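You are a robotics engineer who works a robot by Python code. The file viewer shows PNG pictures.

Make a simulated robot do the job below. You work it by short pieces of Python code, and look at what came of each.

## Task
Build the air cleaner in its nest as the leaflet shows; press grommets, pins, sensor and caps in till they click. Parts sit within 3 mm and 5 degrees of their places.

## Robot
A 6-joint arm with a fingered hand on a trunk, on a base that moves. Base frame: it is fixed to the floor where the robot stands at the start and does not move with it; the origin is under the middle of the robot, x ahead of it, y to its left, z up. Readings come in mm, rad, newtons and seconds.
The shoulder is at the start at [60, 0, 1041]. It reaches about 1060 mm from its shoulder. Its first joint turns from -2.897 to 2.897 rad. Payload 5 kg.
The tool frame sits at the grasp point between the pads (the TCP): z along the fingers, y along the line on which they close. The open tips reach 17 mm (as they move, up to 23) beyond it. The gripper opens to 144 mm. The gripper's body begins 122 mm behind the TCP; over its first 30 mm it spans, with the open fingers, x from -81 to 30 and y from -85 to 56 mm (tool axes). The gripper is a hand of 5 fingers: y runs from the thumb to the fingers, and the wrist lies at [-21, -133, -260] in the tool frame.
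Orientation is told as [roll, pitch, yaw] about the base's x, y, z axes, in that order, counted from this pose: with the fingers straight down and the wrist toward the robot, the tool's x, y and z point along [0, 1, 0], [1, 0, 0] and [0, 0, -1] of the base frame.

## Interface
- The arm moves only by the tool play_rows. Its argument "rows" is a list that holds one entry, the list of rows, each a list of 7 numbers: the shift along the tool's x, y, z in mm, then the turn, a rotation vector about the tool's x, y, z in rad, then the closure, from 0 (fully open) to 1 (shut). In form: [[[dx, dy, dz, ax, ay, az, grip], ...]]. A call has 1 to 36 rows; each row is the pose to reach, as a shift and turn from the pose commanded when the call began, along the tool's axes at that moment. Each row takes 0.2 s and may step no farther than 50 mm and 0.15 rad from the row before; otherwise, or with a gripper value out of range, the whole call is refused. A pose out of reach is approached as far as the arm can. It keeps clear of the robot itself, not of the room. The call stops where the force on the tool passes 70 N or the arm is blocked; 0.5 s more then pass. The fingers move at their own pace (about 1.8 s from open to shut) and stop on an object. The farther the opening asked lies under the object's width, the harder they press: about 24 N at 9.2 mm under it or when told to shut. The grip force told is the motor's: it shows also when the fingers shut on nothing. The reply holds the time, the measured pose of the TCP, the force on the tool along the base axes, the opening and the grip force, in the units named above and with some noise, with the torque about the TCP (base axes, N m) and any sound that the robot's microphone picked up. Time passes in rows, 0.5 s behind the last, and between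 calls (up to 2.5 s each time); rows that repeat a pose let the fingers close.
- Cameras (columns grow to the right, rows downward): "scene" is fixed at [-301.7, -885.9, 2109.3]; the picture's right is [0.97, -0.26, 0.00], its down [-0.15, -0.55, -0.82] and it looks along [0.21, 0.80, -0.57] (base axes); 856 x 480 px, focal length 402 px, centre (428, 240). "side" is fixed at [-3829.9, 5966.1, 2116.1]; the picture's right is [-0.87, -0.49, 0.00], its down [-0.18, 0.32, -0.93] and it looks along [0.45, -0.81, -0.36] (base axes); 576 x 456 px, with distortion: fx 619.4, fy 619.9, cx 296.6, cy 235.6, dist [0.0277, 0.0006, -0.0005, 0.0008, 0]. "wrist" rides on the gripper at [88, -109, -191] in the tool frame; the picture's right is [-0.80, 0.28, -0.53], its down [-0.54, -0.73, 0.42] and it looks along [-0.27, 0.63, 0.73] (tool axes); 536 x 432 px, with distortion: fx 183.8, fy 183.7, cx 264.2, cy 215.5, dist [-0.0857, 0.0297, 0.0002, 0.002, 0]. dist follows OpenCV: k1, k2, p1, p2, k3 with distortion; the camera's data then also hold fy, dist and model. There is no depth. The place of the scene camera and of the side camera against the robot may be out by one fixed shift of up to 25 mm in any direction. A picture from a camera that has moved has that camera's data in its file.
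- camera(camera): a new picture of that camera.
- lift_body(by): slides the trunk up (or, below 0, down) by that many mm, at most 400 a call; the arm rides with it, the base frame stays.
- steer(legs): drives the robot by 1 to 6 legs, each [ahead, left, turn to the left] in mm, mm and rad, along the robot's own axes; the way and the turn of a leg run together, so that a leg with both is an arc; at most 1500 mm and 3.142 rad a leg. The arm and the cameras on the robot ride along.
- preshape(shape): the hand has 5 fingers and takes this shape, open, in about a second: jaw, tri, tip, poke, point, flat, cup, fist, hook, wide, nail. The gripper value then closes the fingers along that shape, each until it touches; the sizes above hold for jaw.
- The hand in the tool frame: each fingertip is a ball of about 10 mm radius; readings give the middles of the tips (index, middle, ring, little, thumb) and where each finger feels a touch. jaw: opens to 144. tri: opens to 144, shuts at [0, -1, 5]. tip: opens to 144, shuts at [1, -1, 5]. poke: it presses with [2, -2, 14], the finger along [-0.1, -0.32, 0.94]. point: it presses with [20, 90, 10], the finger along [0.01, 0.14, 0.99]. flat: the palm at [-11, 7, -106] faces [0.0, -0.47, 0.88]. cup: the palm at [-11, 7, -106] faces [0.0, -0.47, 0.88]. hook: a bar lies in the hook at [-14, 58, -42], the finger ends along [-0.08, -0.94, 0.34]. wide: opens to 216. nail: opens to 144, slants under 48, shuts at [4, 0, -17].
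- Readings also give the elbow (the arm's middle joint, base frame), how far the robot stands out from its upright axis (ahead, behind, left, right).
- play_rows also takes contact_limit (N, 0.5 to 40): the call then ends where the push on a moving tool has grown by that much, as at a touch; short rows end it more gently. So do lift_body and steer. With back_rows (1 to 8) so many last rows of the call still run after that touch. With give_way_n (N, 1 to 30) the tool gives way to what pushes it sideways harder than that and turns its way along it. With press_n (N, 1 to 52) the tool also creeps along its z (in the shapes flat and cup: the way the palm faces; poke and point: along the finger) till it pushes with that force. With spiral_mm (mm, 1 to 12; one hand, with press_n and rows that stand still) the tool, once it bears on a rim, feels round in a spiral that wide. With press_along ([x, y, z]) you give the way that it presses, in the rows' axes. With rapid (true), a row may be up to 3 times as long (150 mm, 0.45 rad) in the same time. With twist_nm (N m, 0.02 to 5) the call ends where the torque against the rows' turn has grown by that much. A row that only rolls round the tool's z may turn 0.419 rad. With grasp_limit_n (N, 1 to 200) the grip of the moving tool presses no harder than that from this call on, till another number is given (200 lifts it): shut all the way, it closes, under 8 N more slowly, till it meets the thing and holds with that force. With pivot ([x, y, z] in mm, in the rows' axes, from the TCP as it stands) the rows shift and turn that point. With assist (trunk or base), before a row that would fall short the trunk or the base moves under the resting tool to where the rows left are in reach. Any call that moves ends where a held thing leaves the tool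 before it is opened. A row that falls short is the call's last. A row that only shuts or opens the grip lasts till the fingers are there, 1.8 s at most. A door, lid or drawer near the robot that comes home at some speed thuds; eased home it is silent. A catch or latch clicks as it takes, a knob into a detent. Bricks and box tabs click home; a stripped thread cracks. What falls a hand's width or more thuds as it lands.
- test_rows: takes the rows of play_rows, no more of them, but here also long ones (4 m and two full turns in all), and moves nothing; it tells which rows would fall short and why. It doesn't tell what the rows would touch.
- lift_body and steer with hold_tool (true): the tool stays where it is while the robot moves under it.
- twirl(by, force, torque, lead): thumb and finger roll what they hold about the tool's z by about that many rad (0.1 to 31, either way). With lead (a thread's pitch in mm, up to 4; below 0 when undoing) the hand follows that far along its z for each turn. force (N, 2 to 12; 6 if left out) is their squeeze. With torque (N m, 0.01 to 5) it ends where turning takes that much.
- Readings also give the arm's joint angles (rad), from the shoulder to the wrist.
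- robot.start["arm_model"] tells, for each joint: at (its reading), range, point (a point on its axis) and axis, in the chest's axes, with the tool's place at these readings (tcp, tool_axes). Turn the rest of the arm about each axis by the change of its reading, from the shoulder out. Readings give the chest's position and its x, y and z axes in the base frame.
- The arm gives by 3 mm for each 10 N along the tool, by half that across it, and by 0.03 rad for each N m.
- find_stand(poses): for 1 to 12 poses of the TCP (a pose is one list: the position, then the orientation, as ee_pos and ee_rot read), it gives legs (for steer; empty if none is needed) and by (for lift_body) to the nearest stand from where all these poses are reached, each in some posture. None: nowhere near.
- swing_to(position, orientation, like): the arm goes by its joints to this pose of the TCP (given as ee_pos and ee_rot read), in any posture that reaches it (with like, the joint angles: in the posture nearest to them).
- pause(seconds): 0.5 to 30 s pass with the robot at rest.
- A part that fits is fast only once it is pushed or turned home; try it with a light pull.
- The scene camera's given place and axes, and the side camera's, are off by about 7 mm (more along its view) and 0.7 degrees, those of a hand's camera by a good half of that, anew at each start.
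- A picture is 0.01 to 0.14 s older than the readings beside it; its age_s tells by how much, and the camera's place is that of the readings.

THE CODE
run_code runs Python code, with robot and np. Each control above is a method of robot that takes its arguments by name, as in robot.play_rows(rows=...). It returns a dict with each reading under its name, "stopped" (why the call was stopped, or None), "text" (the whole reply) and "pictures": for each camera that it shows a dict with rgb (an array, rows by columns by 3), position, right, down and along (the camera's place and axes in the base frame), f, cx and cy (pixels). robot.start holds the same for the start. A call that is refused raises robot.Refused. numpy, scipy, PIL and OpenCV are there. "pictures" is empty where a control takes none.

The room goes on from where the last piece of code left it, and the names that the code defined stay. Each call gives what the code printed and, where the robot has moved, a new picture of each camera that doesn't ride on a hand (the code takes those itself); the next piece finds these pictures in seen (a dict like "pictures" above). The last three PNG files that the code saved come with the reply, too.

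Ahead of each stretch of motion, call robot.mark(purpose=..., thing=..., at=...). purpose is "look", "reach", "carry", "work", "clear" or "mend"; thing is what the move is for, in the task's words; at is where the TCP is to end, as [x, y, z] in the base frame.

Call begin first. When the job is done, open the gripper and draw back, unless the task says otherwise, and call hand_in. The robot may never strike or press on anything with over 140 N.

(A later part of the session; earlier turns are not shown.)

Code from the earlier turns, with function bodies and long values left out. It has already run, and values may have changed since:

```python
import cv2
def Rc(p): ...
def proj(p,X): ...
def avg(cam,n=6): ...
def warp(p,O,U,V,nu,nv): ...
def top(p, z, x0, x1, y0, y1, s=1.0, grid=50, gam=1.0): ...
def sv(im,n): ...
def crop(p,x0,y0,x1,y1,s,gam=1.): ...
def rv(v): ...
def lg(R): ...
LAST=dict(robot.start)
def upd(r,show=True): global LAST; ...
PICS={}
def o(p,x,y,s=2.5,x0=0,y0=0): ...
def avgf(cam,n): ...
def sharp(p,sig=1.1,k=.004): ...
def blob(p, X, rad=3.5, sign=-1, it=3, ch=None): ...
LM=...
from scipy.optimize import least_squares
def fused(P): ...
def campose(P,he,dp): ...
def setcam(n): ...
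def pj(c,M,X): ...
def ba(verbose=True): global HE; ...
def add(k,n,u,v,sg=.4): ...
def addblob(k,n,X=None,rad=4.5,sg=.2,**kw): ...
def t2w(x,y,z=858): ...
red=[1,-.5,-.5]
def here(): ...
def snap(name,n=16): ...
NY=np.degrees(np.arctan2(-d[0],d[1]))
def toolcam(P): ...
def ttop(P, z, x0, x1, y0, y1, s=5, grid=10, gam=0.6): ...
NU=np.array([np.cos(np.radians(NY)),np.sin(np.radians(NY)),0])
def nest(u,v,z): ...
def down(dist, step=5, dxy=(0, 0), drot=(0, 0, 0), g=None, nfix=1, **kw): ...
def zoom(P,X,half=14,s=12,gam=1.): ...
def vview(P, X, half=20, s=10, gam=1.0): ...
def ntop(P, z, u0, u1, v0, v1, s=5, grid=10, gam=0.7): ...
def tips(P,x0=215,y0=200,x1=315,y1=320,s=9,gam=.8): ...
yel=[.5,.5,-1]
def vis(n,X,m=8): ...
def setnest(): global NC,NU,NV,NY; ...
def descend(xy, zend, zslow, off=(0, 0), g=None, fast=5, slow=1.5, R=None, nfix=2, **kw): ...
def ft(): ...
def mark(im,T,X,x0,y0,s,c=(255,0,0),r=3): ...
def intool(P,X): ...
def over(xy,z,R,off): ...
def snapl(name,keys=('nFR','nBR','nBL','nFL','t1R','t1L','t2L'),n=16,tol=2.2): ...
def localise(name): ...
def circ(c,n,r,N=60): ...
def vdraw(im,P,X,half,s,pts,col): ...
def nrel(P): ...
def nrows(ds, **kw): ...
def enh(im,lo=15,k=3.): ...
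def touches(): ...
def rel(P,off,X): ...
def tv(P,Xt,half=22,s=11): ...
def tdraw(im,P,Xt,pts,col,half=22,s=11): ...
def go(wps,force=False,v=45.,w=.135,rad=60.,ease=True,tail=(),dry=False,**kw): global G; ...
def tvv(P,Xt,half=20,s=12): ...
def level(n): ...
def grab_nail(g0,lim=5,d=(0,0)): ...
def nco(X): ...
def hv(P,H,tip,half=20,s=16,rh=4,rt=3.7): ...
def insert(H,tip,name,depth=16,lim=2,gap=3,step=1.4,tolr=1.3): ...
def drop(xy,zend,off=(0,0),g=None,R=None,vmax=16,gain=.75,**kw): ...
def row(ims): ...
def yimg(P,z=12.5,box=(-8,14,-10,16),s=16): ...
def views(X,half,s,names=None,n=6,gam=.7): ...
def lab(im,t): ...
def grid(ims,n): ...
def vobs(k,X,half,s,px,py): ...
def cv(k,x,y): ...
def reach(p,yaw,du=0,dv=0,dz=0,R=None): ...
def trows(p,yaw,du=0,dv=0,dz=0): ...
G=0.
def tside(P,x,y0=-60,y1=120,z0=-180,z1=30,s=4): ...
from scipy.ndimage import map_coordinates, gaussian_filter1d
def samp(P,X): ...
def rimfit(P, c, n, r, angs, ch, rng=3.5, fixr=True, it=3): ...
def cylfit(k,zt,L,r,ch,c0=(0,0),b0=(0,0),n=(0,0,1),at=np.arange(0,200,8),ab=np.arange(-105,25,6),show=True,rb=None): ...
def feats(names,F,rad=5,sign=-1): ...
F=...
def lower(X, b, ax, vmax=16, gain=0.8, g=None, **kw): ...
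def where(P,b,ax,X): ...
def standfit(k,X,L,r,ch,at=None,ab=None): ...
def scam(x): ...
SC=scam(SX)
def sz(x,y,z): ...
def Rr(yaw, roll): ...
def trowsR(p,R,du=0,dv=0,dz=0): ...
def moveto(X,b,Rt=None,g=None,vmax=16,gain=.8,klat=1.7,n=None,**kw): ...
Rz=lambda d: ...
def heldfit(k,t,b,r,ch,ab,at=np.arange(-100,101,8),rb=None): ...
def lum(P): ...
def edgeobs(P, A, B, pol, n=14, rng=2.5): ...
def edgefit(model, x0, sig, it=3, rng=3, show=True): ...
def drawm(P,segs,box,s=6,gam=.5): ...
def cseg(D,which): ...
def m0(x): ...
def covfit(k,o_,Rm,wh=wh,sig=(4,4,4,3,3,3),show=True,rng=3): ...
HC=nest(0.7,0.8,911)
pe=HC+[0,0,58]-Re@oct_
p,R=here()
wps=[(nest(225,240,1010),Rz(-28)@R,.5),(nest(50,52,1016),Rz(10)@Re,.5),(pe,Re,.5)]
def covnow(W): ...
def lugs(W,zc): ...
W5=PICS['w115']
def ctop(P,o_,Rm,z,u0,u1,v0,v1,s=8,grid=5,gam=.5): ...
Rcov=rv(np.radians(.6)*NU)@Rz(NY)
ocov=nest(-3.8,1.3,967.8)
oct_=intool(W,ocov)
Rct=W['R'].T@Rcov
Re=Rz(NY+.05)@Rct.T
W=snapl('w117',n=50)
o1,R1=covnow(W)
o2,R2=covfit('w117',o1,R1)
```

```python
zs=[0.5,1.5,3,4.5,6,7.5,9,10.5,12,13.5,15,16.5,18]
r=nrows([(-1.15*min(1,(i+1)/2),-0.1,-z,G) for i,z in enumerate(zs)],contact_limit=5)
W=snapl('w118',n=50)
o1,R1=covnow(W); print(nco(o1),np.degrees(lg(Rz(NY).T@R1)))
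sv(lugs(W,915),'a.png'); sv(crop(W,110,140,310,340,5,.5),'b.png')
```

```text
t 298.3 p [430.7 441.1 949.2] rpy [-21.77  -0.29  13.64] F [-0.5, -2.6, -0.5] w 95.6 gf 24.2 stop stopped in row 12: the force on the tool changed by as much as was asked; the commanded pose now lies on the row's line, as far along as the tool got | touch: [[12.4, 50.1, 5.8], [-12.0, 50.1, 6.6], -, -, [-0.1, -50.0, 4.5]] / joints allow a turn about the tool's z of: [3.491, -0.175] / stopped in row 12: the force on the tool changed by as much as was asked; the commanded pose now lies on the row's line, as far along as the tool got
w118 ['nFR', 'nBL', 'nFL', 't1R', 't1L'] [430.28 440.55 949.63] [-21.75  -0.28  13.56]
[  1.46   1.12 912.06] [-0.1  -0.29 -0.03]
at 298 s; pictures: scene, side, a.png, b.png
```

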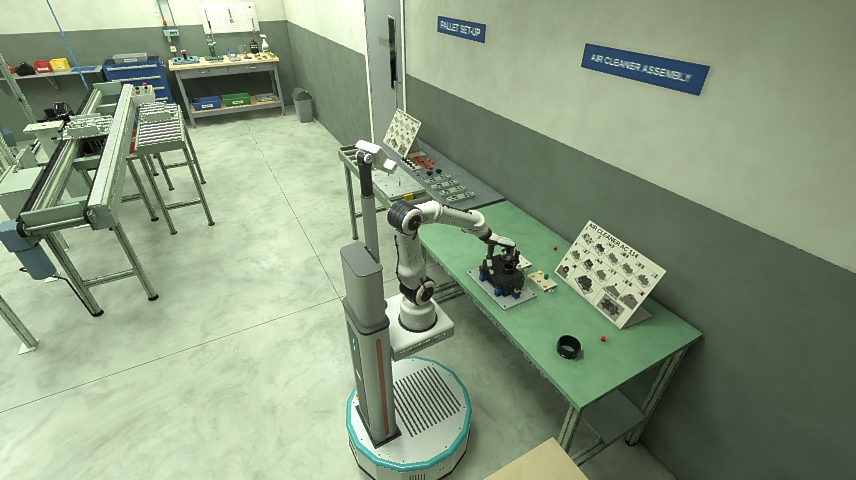

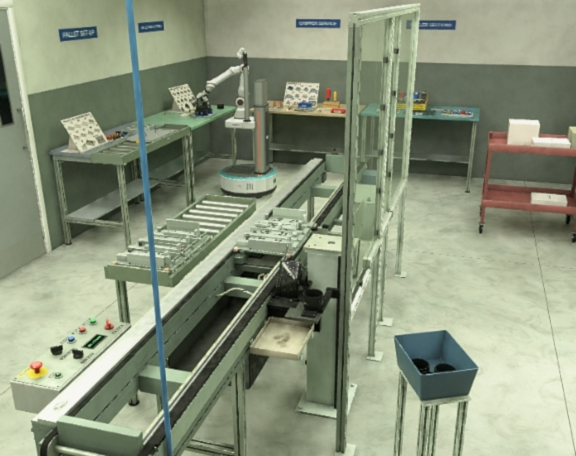

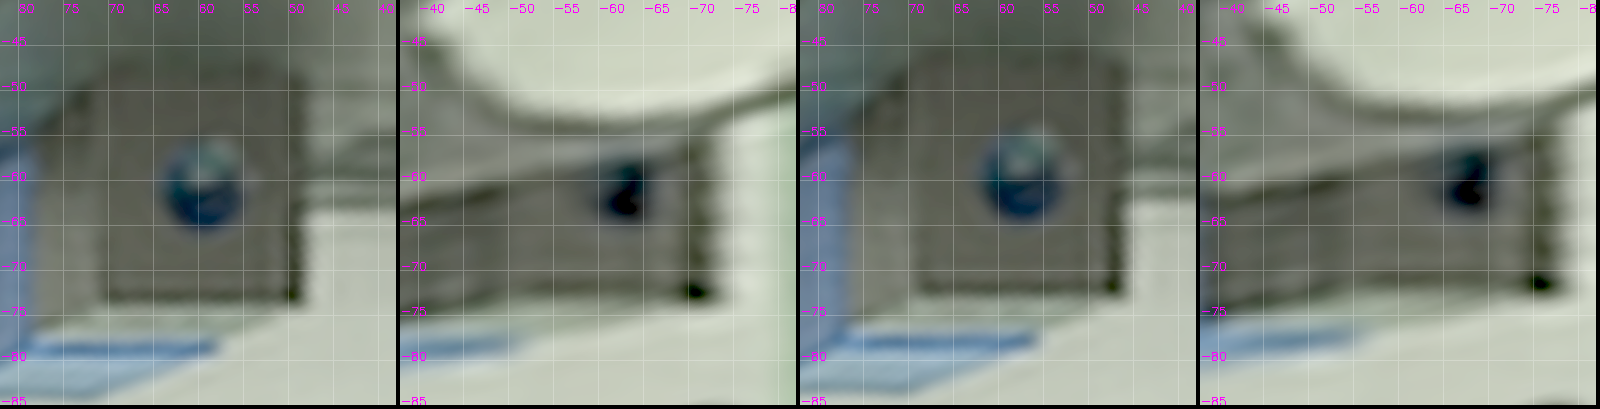

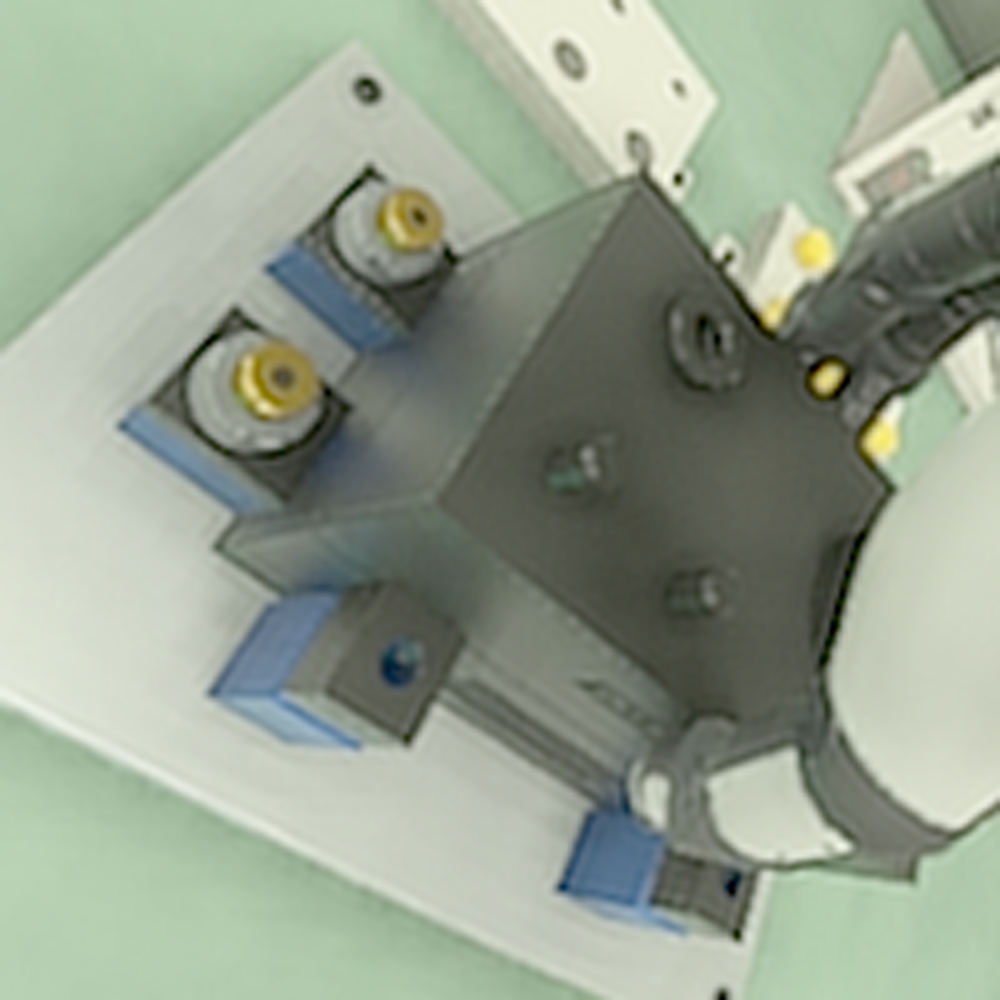

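```python
robot.mark(purpose="work", thing="cover", at=[430,440,948])
r=nrows([(0,0,-z,G) for z in (1,2,3,3,3)])
W=snapl('w119',n=10); o1,R1=covnow(W); print(nco(o1))
robot.mark(purpose="clear", thing="cover", at=[430,440,1020])
r=nrows([(0,0,2,.36),(0,0,2.5,.26),(0,0,4,.2),(0,0,18,.18),(0,0,45,.18),(0,0,68,.18),(0,0,78,.18)])
W=snapl('w120',n=50)
sv(ntop(W,955,-90,90,-130,130,6,10,.5),'a.png'); sv(crop(W,110,160,310,360,5,.5),'b.png')
```

```text
t 299.5 p [430.8 441.4 948.8] rpy [-21.77  -0.29  13.52] F [-0.5, -3.7, 5.6] w 95.5 gf 24.3 stop None | mean force: [-1.45, -3.42, 5.37] / touch: [[11.5, 50.0, 5.8], [-11.9, 49.2, 4.9], -, -, [-1.2, -50.9, 4.4]] / joints allow a turn about the tool's z of: [3.491, -0.175]
w119 ['nFR', 'nBL', 'nFL', 't1R', 't1L'] [430.37 440.79 949.15] [-21.72  -0.33  13.41]
[  1.63   1.36 911.58]
t 302.1 p [ 429.8  441.1 1024.5] rpy [-21.66  -0.23  13.64] F [-0.6, 0.3, 0.2] w 120.4 gf 0.0 stop None | joints allow a turn about the tool's z of: [3.665, -2.269]
w120 ['nFR', 'nBL', 'nFL', 't1R', 't1L', 't2L'] [ 429.32  441.4  1024.72] [-21.69  -0.26  13.64]
at 302 s; pictures: scene, side, a.png, b.png
```

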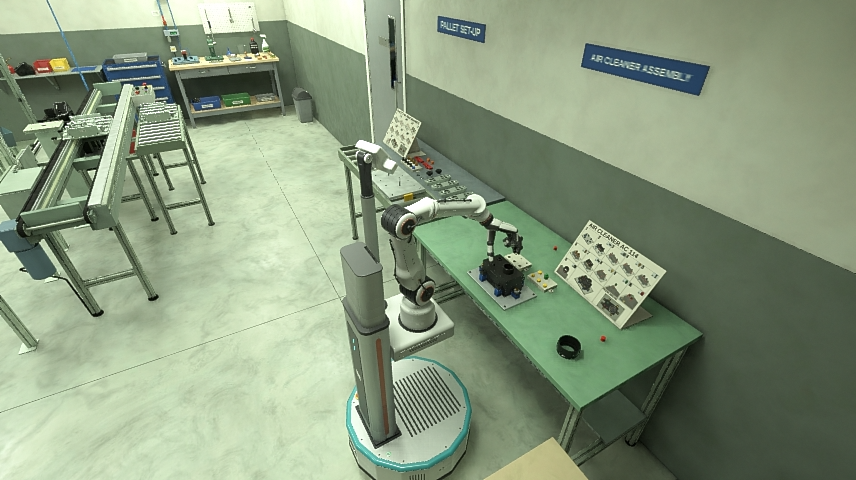

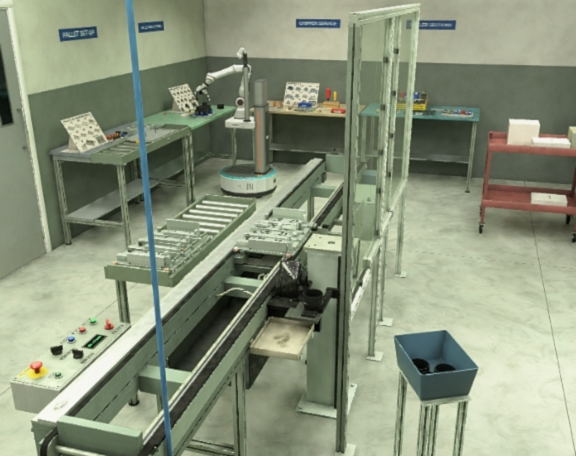

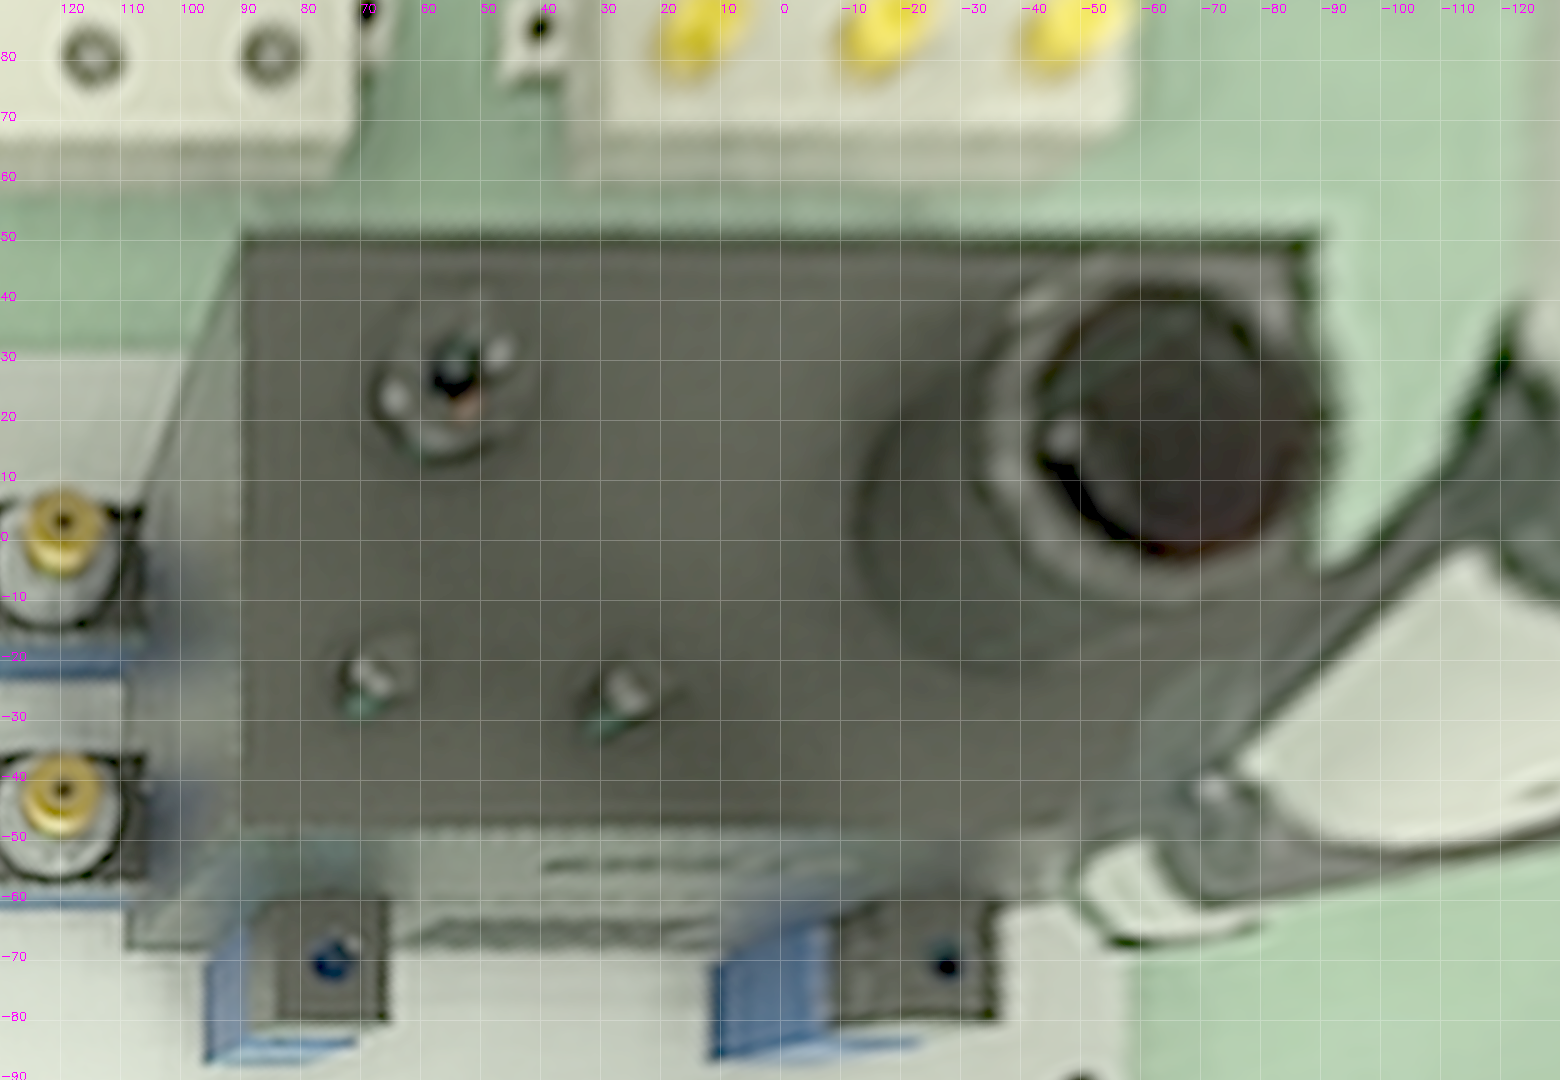

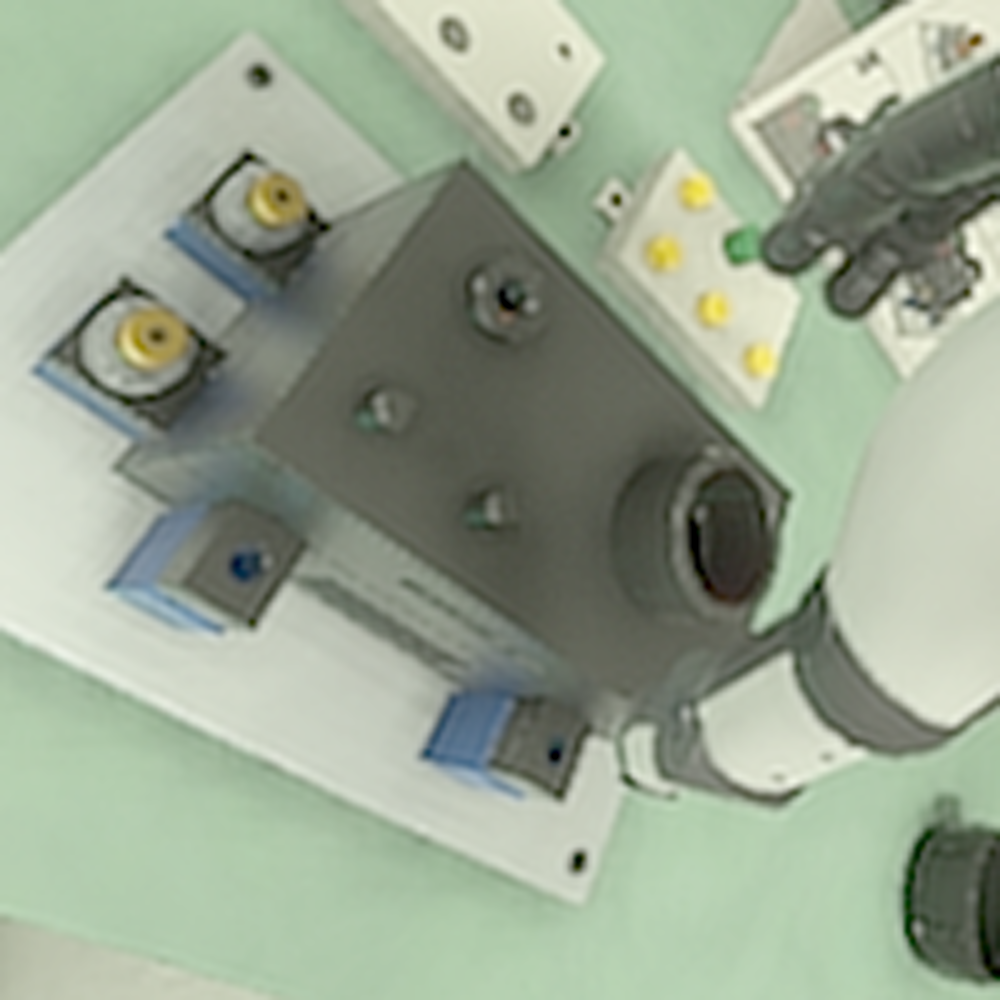

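```python
print(red,yel)
robot.mark(purpose="reach", thing="pin 1", at=[613,354,866])
upd(robot.preshape(shape='nail')); G=0.
S2=avg('scene',16); W=snapl('w121',n=30); print(LAST['fingertips'])
SC2=dict(SC); SC2['rgb']=S2['rgb']
def sside(Sx,P,x,y0=-100,y1=110,z0=-140,z1=30,s=4):
    p,R=P['tcp'],P['R']; im=warp(Sx,p+R@np.array([x,y0,z0],float),R[:,1]/s,R[:,2]/s,int((y1-y0)*s),int((z1-z0)*s)); im=np.ascontiguousarray((255*(im/255.)**.5).astype(np.uint8))
    for y in range(y0,y1,20): cv2.putText(im,str(y),(int((y-y0)*s)+1,12),0,.35,(255,0,255),1)
    for z in range(z0,z1,20): cv2.line(im,(0,int((z-z0)*s)),(im.shape[1],int((z-z0)*s)),(255,255,255),1); cv2.putText(im,str(z),(1,int((z-z0)*s)),0,.4,(255,0,255),1)
    for t in P['state']['fingertips']:
        X=p+R@np.array(t); c=np.array(Sx['position']); d=R.T@(X-c); c_=R.T@(c-p); q=c_+d*(x-c_[0])/d[0]; cv2.circle(im,(int((q[1]-y0)*s),int((q[2]-z0)*s)),4,(255,0,0),-1)
    return im
sv(row([sside(SC2,W,-15),sside(SC2,W,-45)]),'a.png')
```

```text
[1, -0.5, -0.5] [0.5, 0.5, -1]
t 303.0 p [ 429.8  441.  1024.4] rpy [-21.83  -0.17  13.58] F [1.0, -0.5, 0.0] w 139.5 gf 0.2 stop None | 
w121 ['nFR', 'nBL', 'nFL', 't1R', 't1L', 't2L'] [ 429.29  441.62 1024.58] [-21.76  -0.25  13.59]
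[[1.0, 80.9, 3.1], [-12.7, -5.1, -61.8], [-34.9, -10.2, -78.2], [-50.7, -10.9, -88.4], [-0.2, -82.3, 2.6]]
at 303 s; pictures: scene, side, a.png
```

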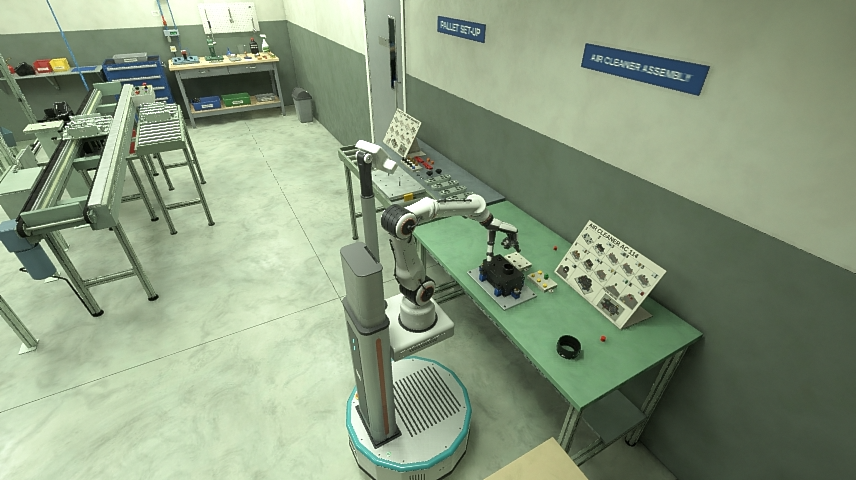

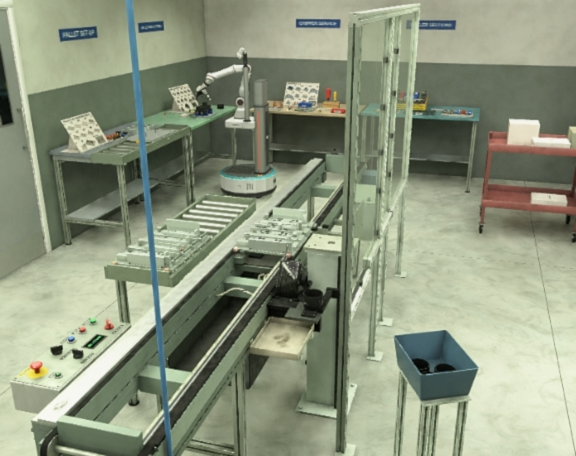

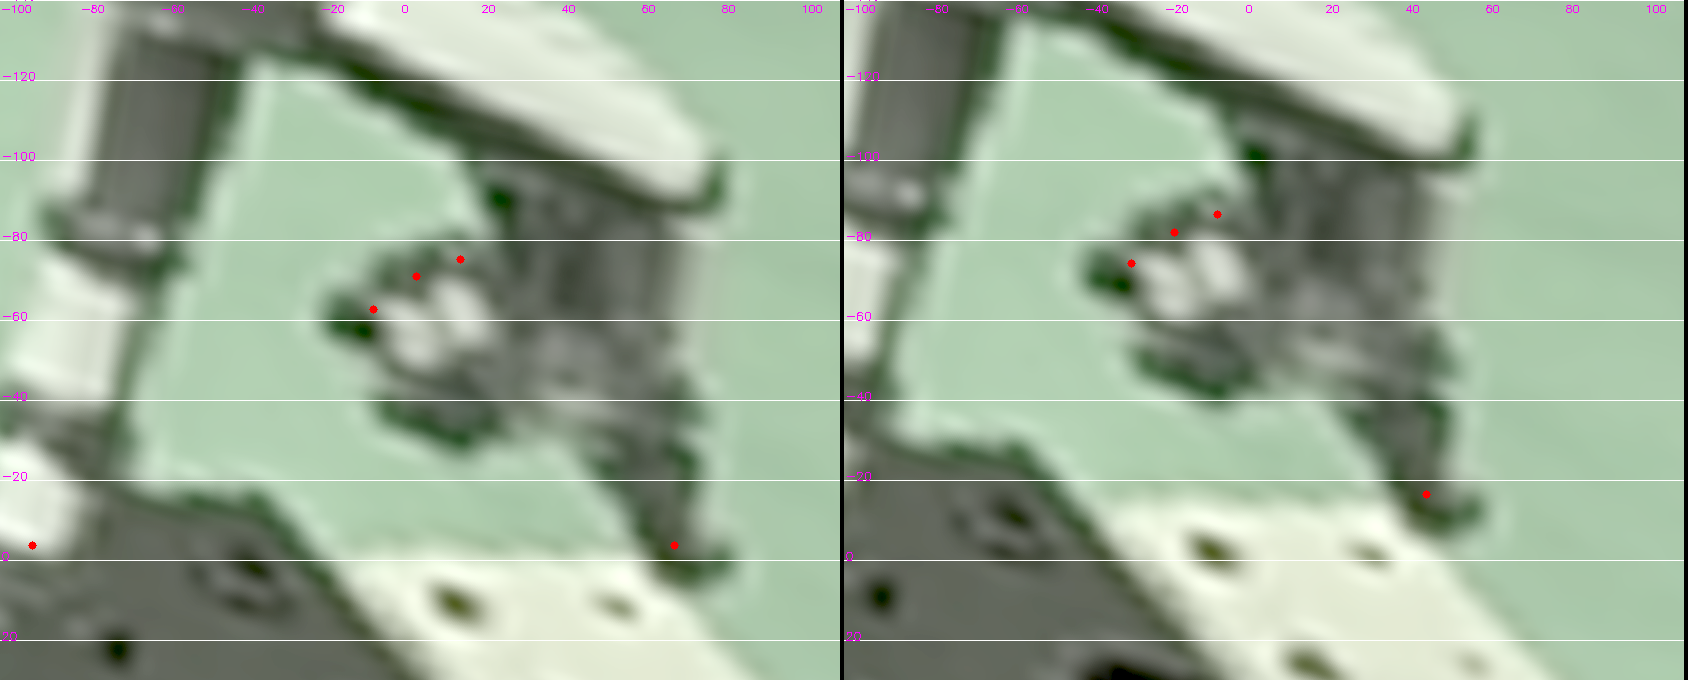

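```python
for k in ('w67','w73','w74','w75','w81'):
    s=PICS[k]['state']; print(k,s['width'],s['fingertips'][0],s['fingertips'][4],s['fingertips'][1],PICS[k]['tcp'])
print([nco(LM[k]) for k in('P1','P2','P3','P4')])
sv(row([ntop(PICS['w102'],881,145,235,-145,-20,6,10),ntop(PICS['w90'],881,145,235,-145,-20,6,10)]),'a.png')
sv(row([vview(PICS[k],[647,405,885],30,8) for k in('w94','w99','w75')]),'b.png')
```

```text
w67 21.8 [2.7, 22.2, -16.1] [3.0, -22.8, -16.6] [-12.0, -6.1, -67.3] [606.31 575.18 865.21]
w73 18.7 [4.2, 20.1, -14.7] [2.3, -21.2, -16.7] [-12.7, -4.6, -67.1] [618.   533.72 891.93]
w74 18.7 [4.2, 20.1, -14.7] [2.3, -21.2, -16.7] [-12.7, -4.6, -67.1] [616.8  533.91 864.11]
w75 9.2 [4.3, 14.5, -15.5] [3.0, -15.9, -18.5] [-12.3, -4.5, -81.5] [618.53 535.08 893.66]
w81 31.3 [2.7, 27.2, -16.7] [2.6, -29.0, -18.3] [-12.0, -5.0, -66.8] [455.78 326.6  945.92]
[array([159.94, -39.43, 876.79]), array([159.88, -81.49, 877.27]), array([ 159.86, -123.45,  877.14]), array([204.53, -39.44, 876.91])]
at 303 s; pictures: a.png, b.png
```

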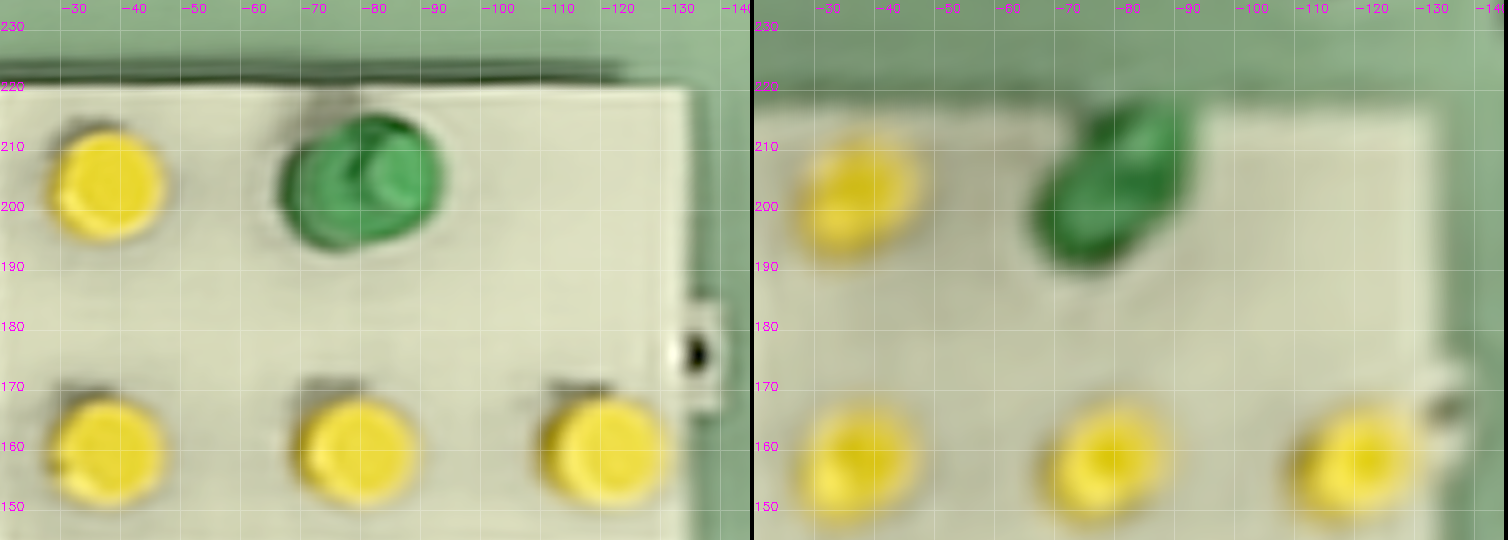

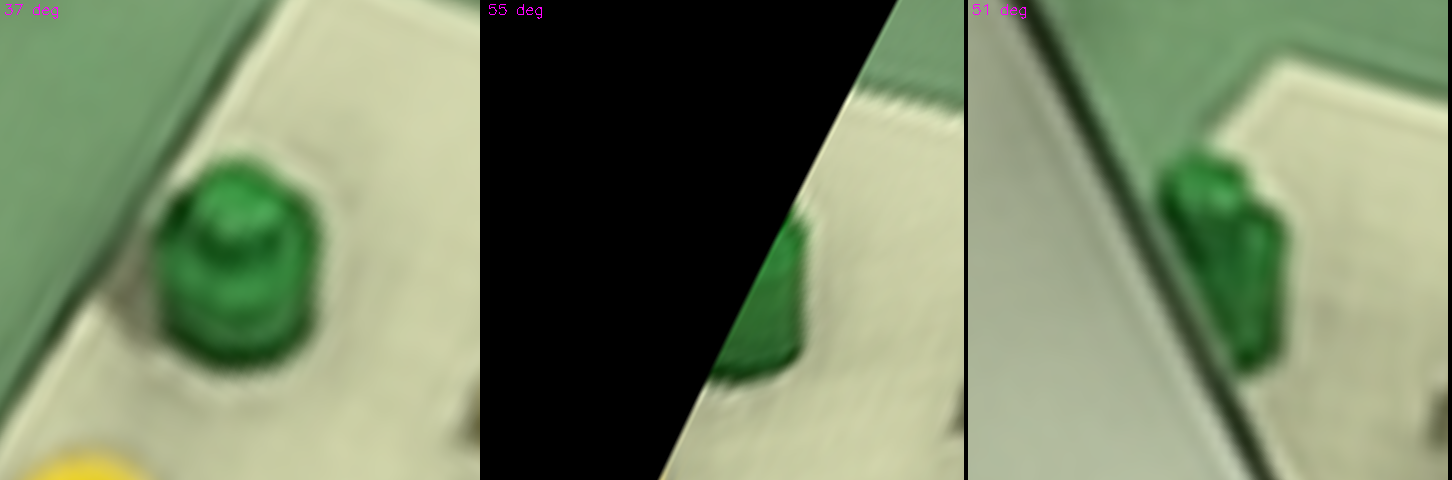

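```python
GC=np.array([3.6,-0.6,-7.5])
R=Rr(-27,10)
pe=np.r_[LM['P3'][:2],905]-R@GC
go([(nest(85,-55,1010),Rr(-5,-6),.45),(pe+[0,0,28]-8*NU,R,.8),(pe,R,.82)],v=42,grasp_limit_n=5)
W=snapl('w122',n=40); print(LAST['fingertips'])
def topfit(names,X,r,ch,arc=80):
    # top face of an upright cylinder from its far rim in several pictures
    X=np.array(X,float)
    for it in range(3):
        E=[]
        for k in names:
            P=PICS[k]; d=P['position']-X; a0=np.arctan2(d[1],d[0])+np.pi
            for t in a0+np.radians(np.arange(-arc,arc+1,10)):
                D=np.array([np.cos(t),np.sin(t),0]); rs=np.arange(-3.5,3.5,.1)+r; g=-gaussian_filter1d(samp(P,X+rs[:,None]*D)@np.array(ch),5,order=1)
                Q=X+rs[g.argmax()]*D; E.append((P['position'],Q-P['position']))
        C=np.array([e[0] for e in E]); Dd=np.array([e[1] for e in E])
        f=lambda x:np.r_[np.linalg.norm((C+Dd*((x[2]-C[:,2])/Dd[:,2])[:,None])[:,:2]-x[:2],axis=1)-x[3],(x[3]-r)*.5]
        s=least_squares(f,[*X,r],loss='soft_l1',f_scale=.3); X=s.x[:3]
    print(nco(X),round(s.x[3],2),round(float(s.fun.std()),2)); return X
for k in('P3','P2','P1','P4'): topfit(['w122','w102','w94','w109','w112','w89'],LM[k],9,yel)
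sv(ntop(W,877,135,235,-150,-20,8,5),'a.png'); sv(W['rgb'],'b.png')
```

```text
rows 10 maxerr 0.0000 minsv 0.15 minmarg 0.35 maxdq 0.14 qend [ 0.21  0.21  0.    1.99 -0.65  0.39  0.93]
t 305.1 p [576.2 374.8 961.2] rpy [  5.79   4.47 -20.17] F [0.2, -0.5, 1.3] w 77.3 gf 0.1 stop stopped in row 8: the force on the tool passed its limit at 86 N (the readings are from after the stop); the commanded pose is now the measured one | joints allow a turn about the tool's z of: [2.269, -0.175] / stops so far: 1, the hardest at 86 N / stopped in row 8: the force on the tool passed its limit at 86 N (the readings are from after the stop); the commanded pose is now the measured one
w122 ['nBL', 't1R', 't1L', 't2L'] [575.88 375.92 961.72] [  5.8    4.37 -20.21]
[[0.3, 50.3, 4.8], [-12.7, -6.1, -67.2], [-34.9, -10.2, -78.2], [-50.8, -11.0, -87.0], [0.5, -56.7, 4.2]]
[ 160.22 -124.28  877.77] 7.96 1.12
[160.06 -82.01 877.59] 8.19 0.47
[159.86 -39.61 877.97] 8.24 0.32
[204.79 -39.4  879.22] 8.01 0.25
at 305 s; hardest force stop 86 N; pictures: scene, side, a.png, b.png
```

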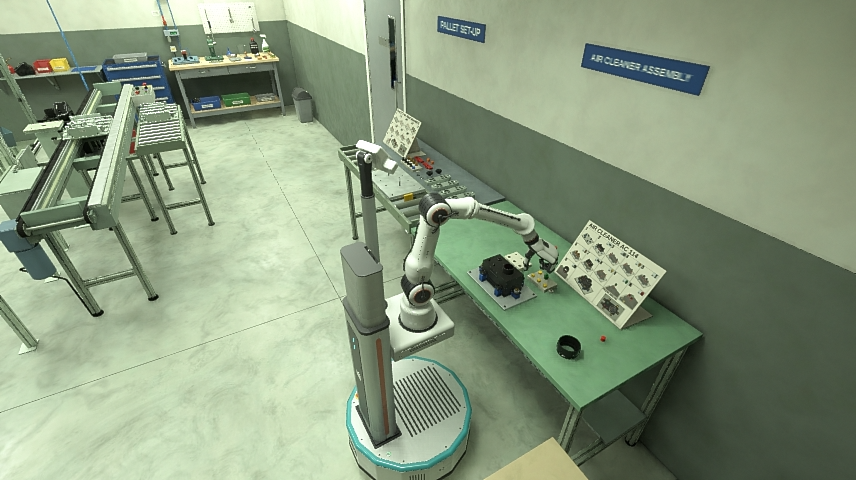

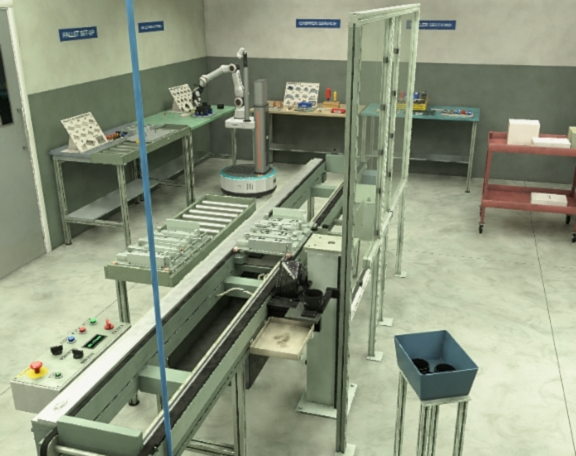

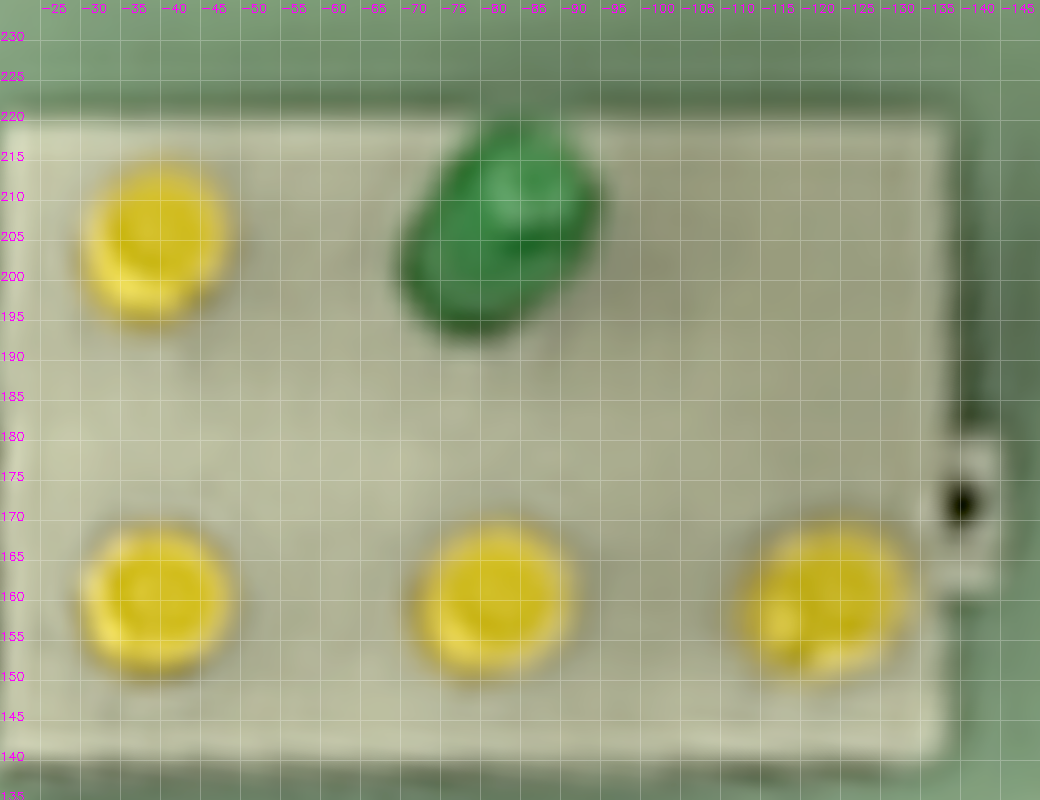

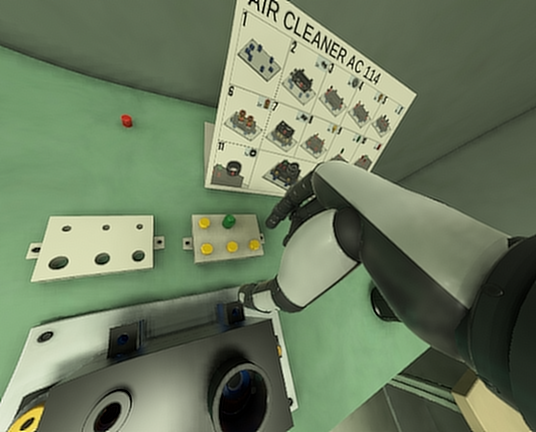

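```python
print(LAST['text'])
W=snapl('w123',n=60)
sv(ntop(W,955,-60,100,-130,130,6,10,.5),'a.png'); sv(ntop(W,915,30,100,-100,100,8,10,.5),'b.png')
S3=avg('scene',16); sv(row([crop(S2,460,235,560,315,8,.6),crop(S3,460,235,560,315,8,.6)]),'c.png')
```

```text
time_s: 305.1
ee_pos: [576.2, 374.8, 961.2]
ee_rot: [0.101, 0.078, -0.352]
wrist_force: [0.2, -0.5, 1.3]
ft_torque: [-0.02, -0.02, 0.0]
width: 77.3
gripper_force: 0.1
shape: nail
fingertips: [[0.3, 50.3, 4.8], [-12.7, -6.1, -67.2], [-34.9, -10.2, -78.2], [-50.8, -11.0, -87.0], [0.5, -56.7, 4.2]]
joint angles: [0.176, 0.089, 0.0, 1.934, -0.445, 0.67, 0.478]
elbow: [70.0, 340.1, 1371.0]
joints allow a turn about the tool's z of: [2.269, -0.175]
trunk travel left (down, up): [-432.0, 158.0]
robot x, y, heading: [-60.9, 325.0, 0.246]
stands out: [705.0, 319.0, 319.0, 319.0]
chest position: [-59.5, 322.2, 1023.8]
chest axes: [[0.9694, 0.2455, -0.0008], [-0.2455, 0.9694, -0.0002], [0.0007, 0.0004, 1.0]]
stops so far: 1, the hardest at 86 N
stopped in row 8: the force on the tool passed its limit at 86 N (the readings are from after the stop); the commanded pose is now the measured one
w123 ['nBL', 't1R', 't1L', 't2L'] [575.88 375.92 961.73] [  5.8    4.37 -20.21]
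at 305 s; pictures: a.png, b.png, c.png
```

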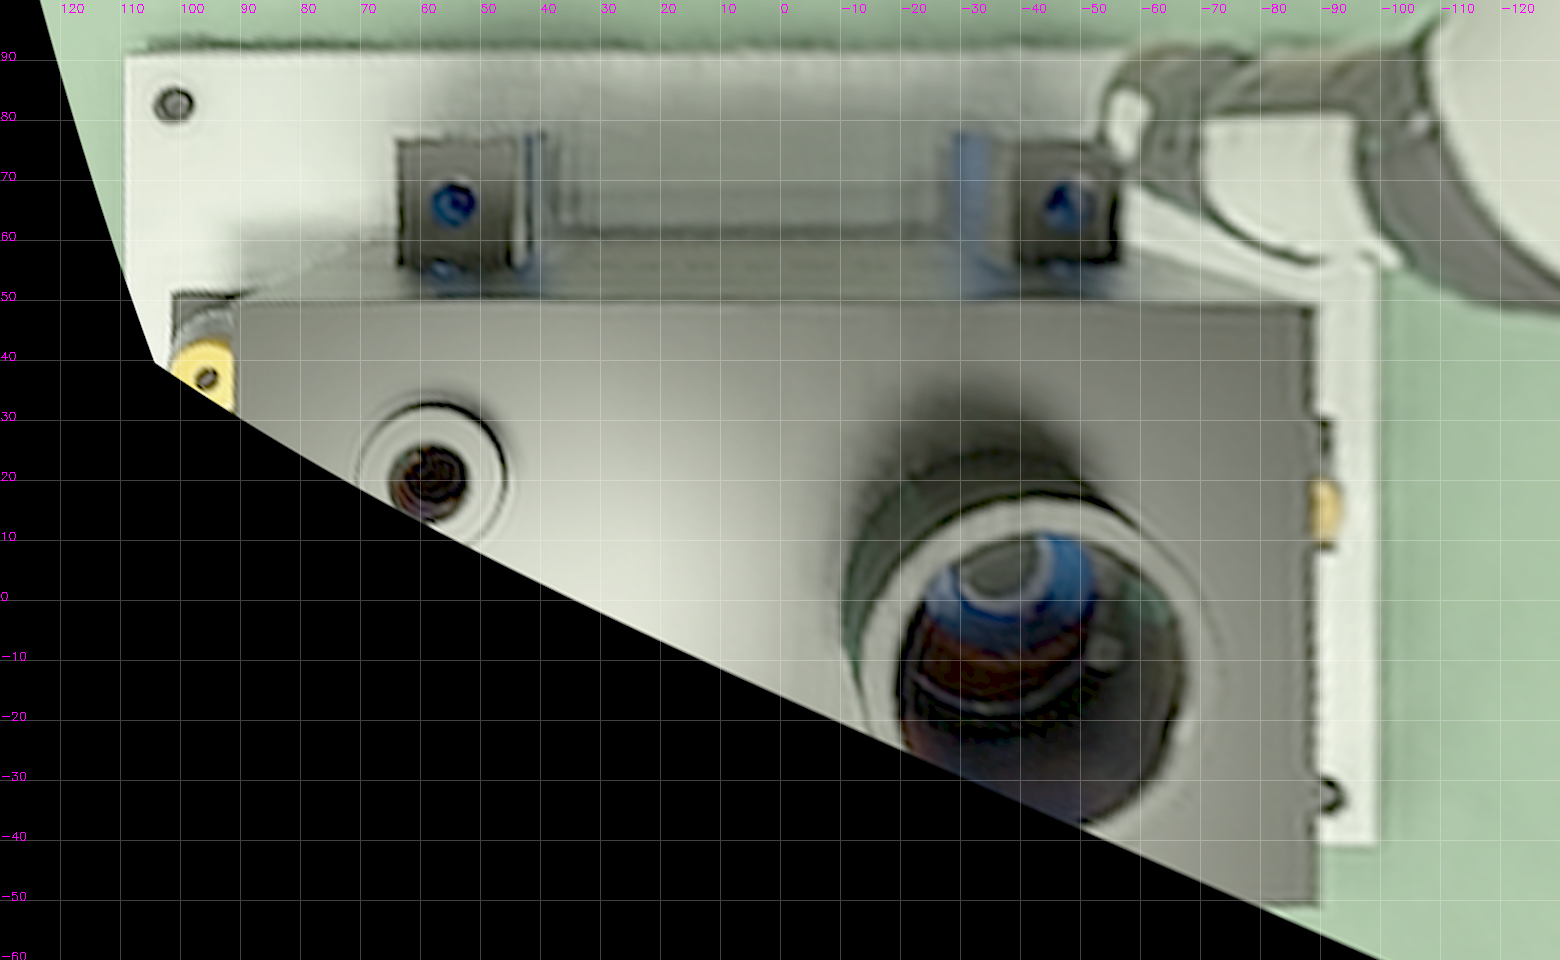

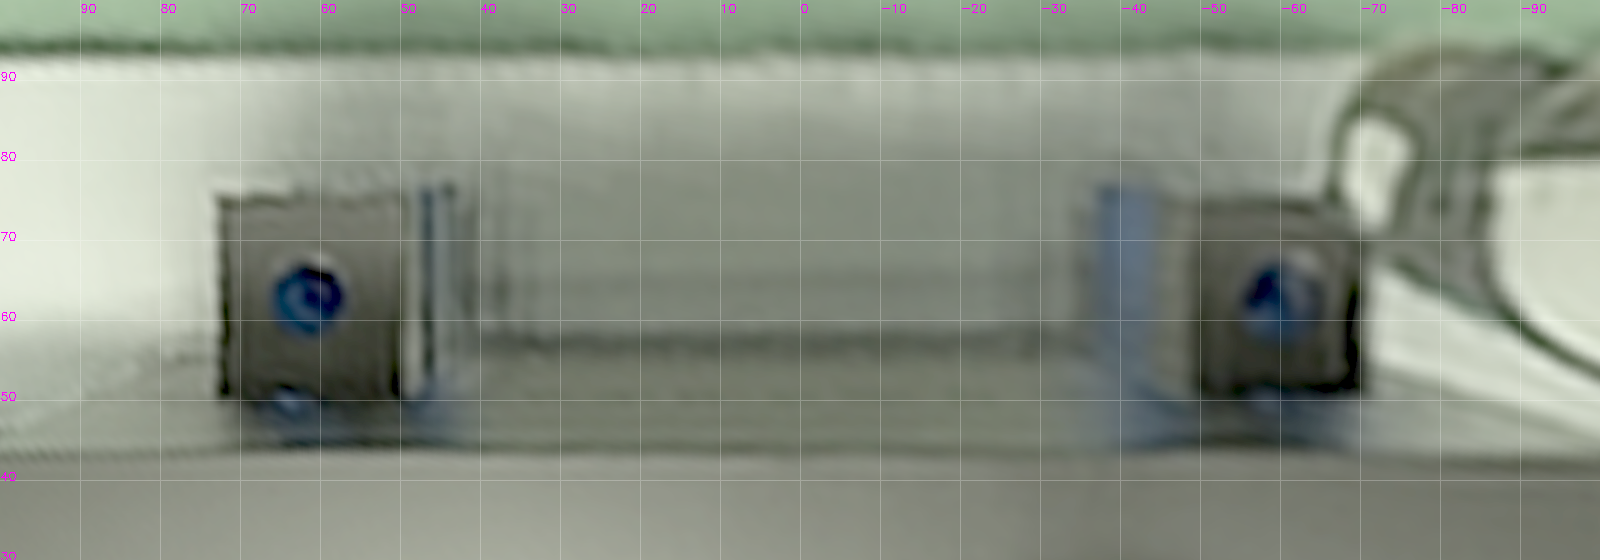

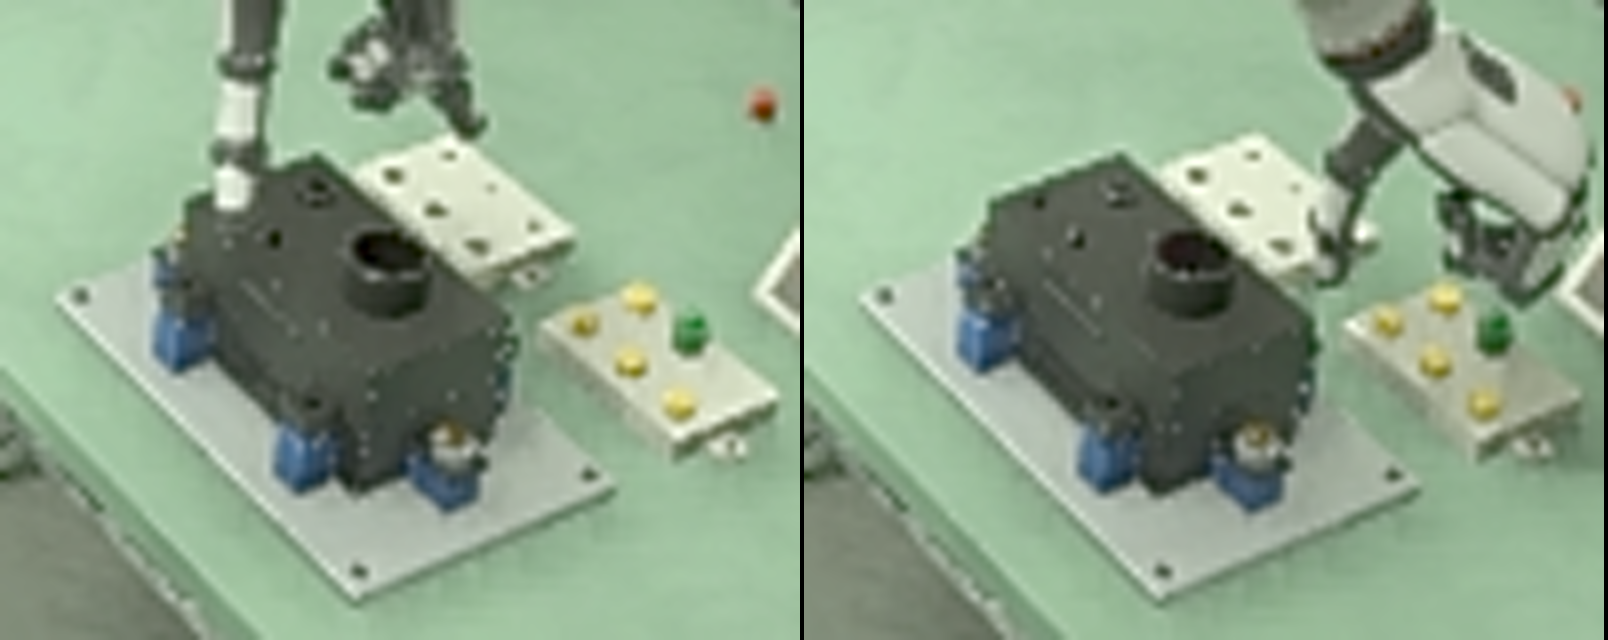

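```python
A=S2['rgb'].astype(np.float32).mean(2); B=S3['rgb'].astype(np.float32).mean(2)
B*=A[300:310,470:490].mean()/B[300:310,470:490].mean()
d=np.clip(128+4*(B-A),0,255).astype(np.uint8)[245:312,464:545]
sv(cv2.resize(d,None,fx=12,fy=12,interpolation=cv2.INTER_NEAREST)[...,None].repeat(3,2),'a.png')
SC3=dict(SC); SC3['rgb']=S3['rgb']
for nm,(a,b) in dict(left=(nest(-45,89.5,955),nest(45,89.5,955)),farL=(nest(50,85,955),nest(50,20,955)),farR=(nest(50,-55,955),nest(50,-85,955)),vert=(nest(-48.5,89.5,920),nest(-48.5,89.5,950))).items():
    o_=[]
    for Sx in (SC2,SC3):
        Sx.pop('lum',None); t=np.linspace(0,1,12)[:,None]; u=proj(Sx,a+(b-a)*t); dd=u[-1]-u[0]; dd/=np.linalg.norm(dd); nr=np.array([-dd[1],dd[0]]); s=np.arange(-2.5,2.5,.05)
        pts=u[:,None]+s[None,:,None]*nr; V=map_coordinates(Sx['rgb'].astype(np.float32).mean(2),[pts[...,1],pts[...,0]],order=3).mean(0); o_.append(s[np.abs(gaussian_filter1d(V,6,order=1)).argmax()])
    print(nm,np.round(o_,2))
```

```text
left [-0.2 -0.2]
farL [-0.2 -0.1]
farR [-0.3 -0.1]
vert [ 0.15 -0.2 ]
at 305 s; pictures: a.png
```

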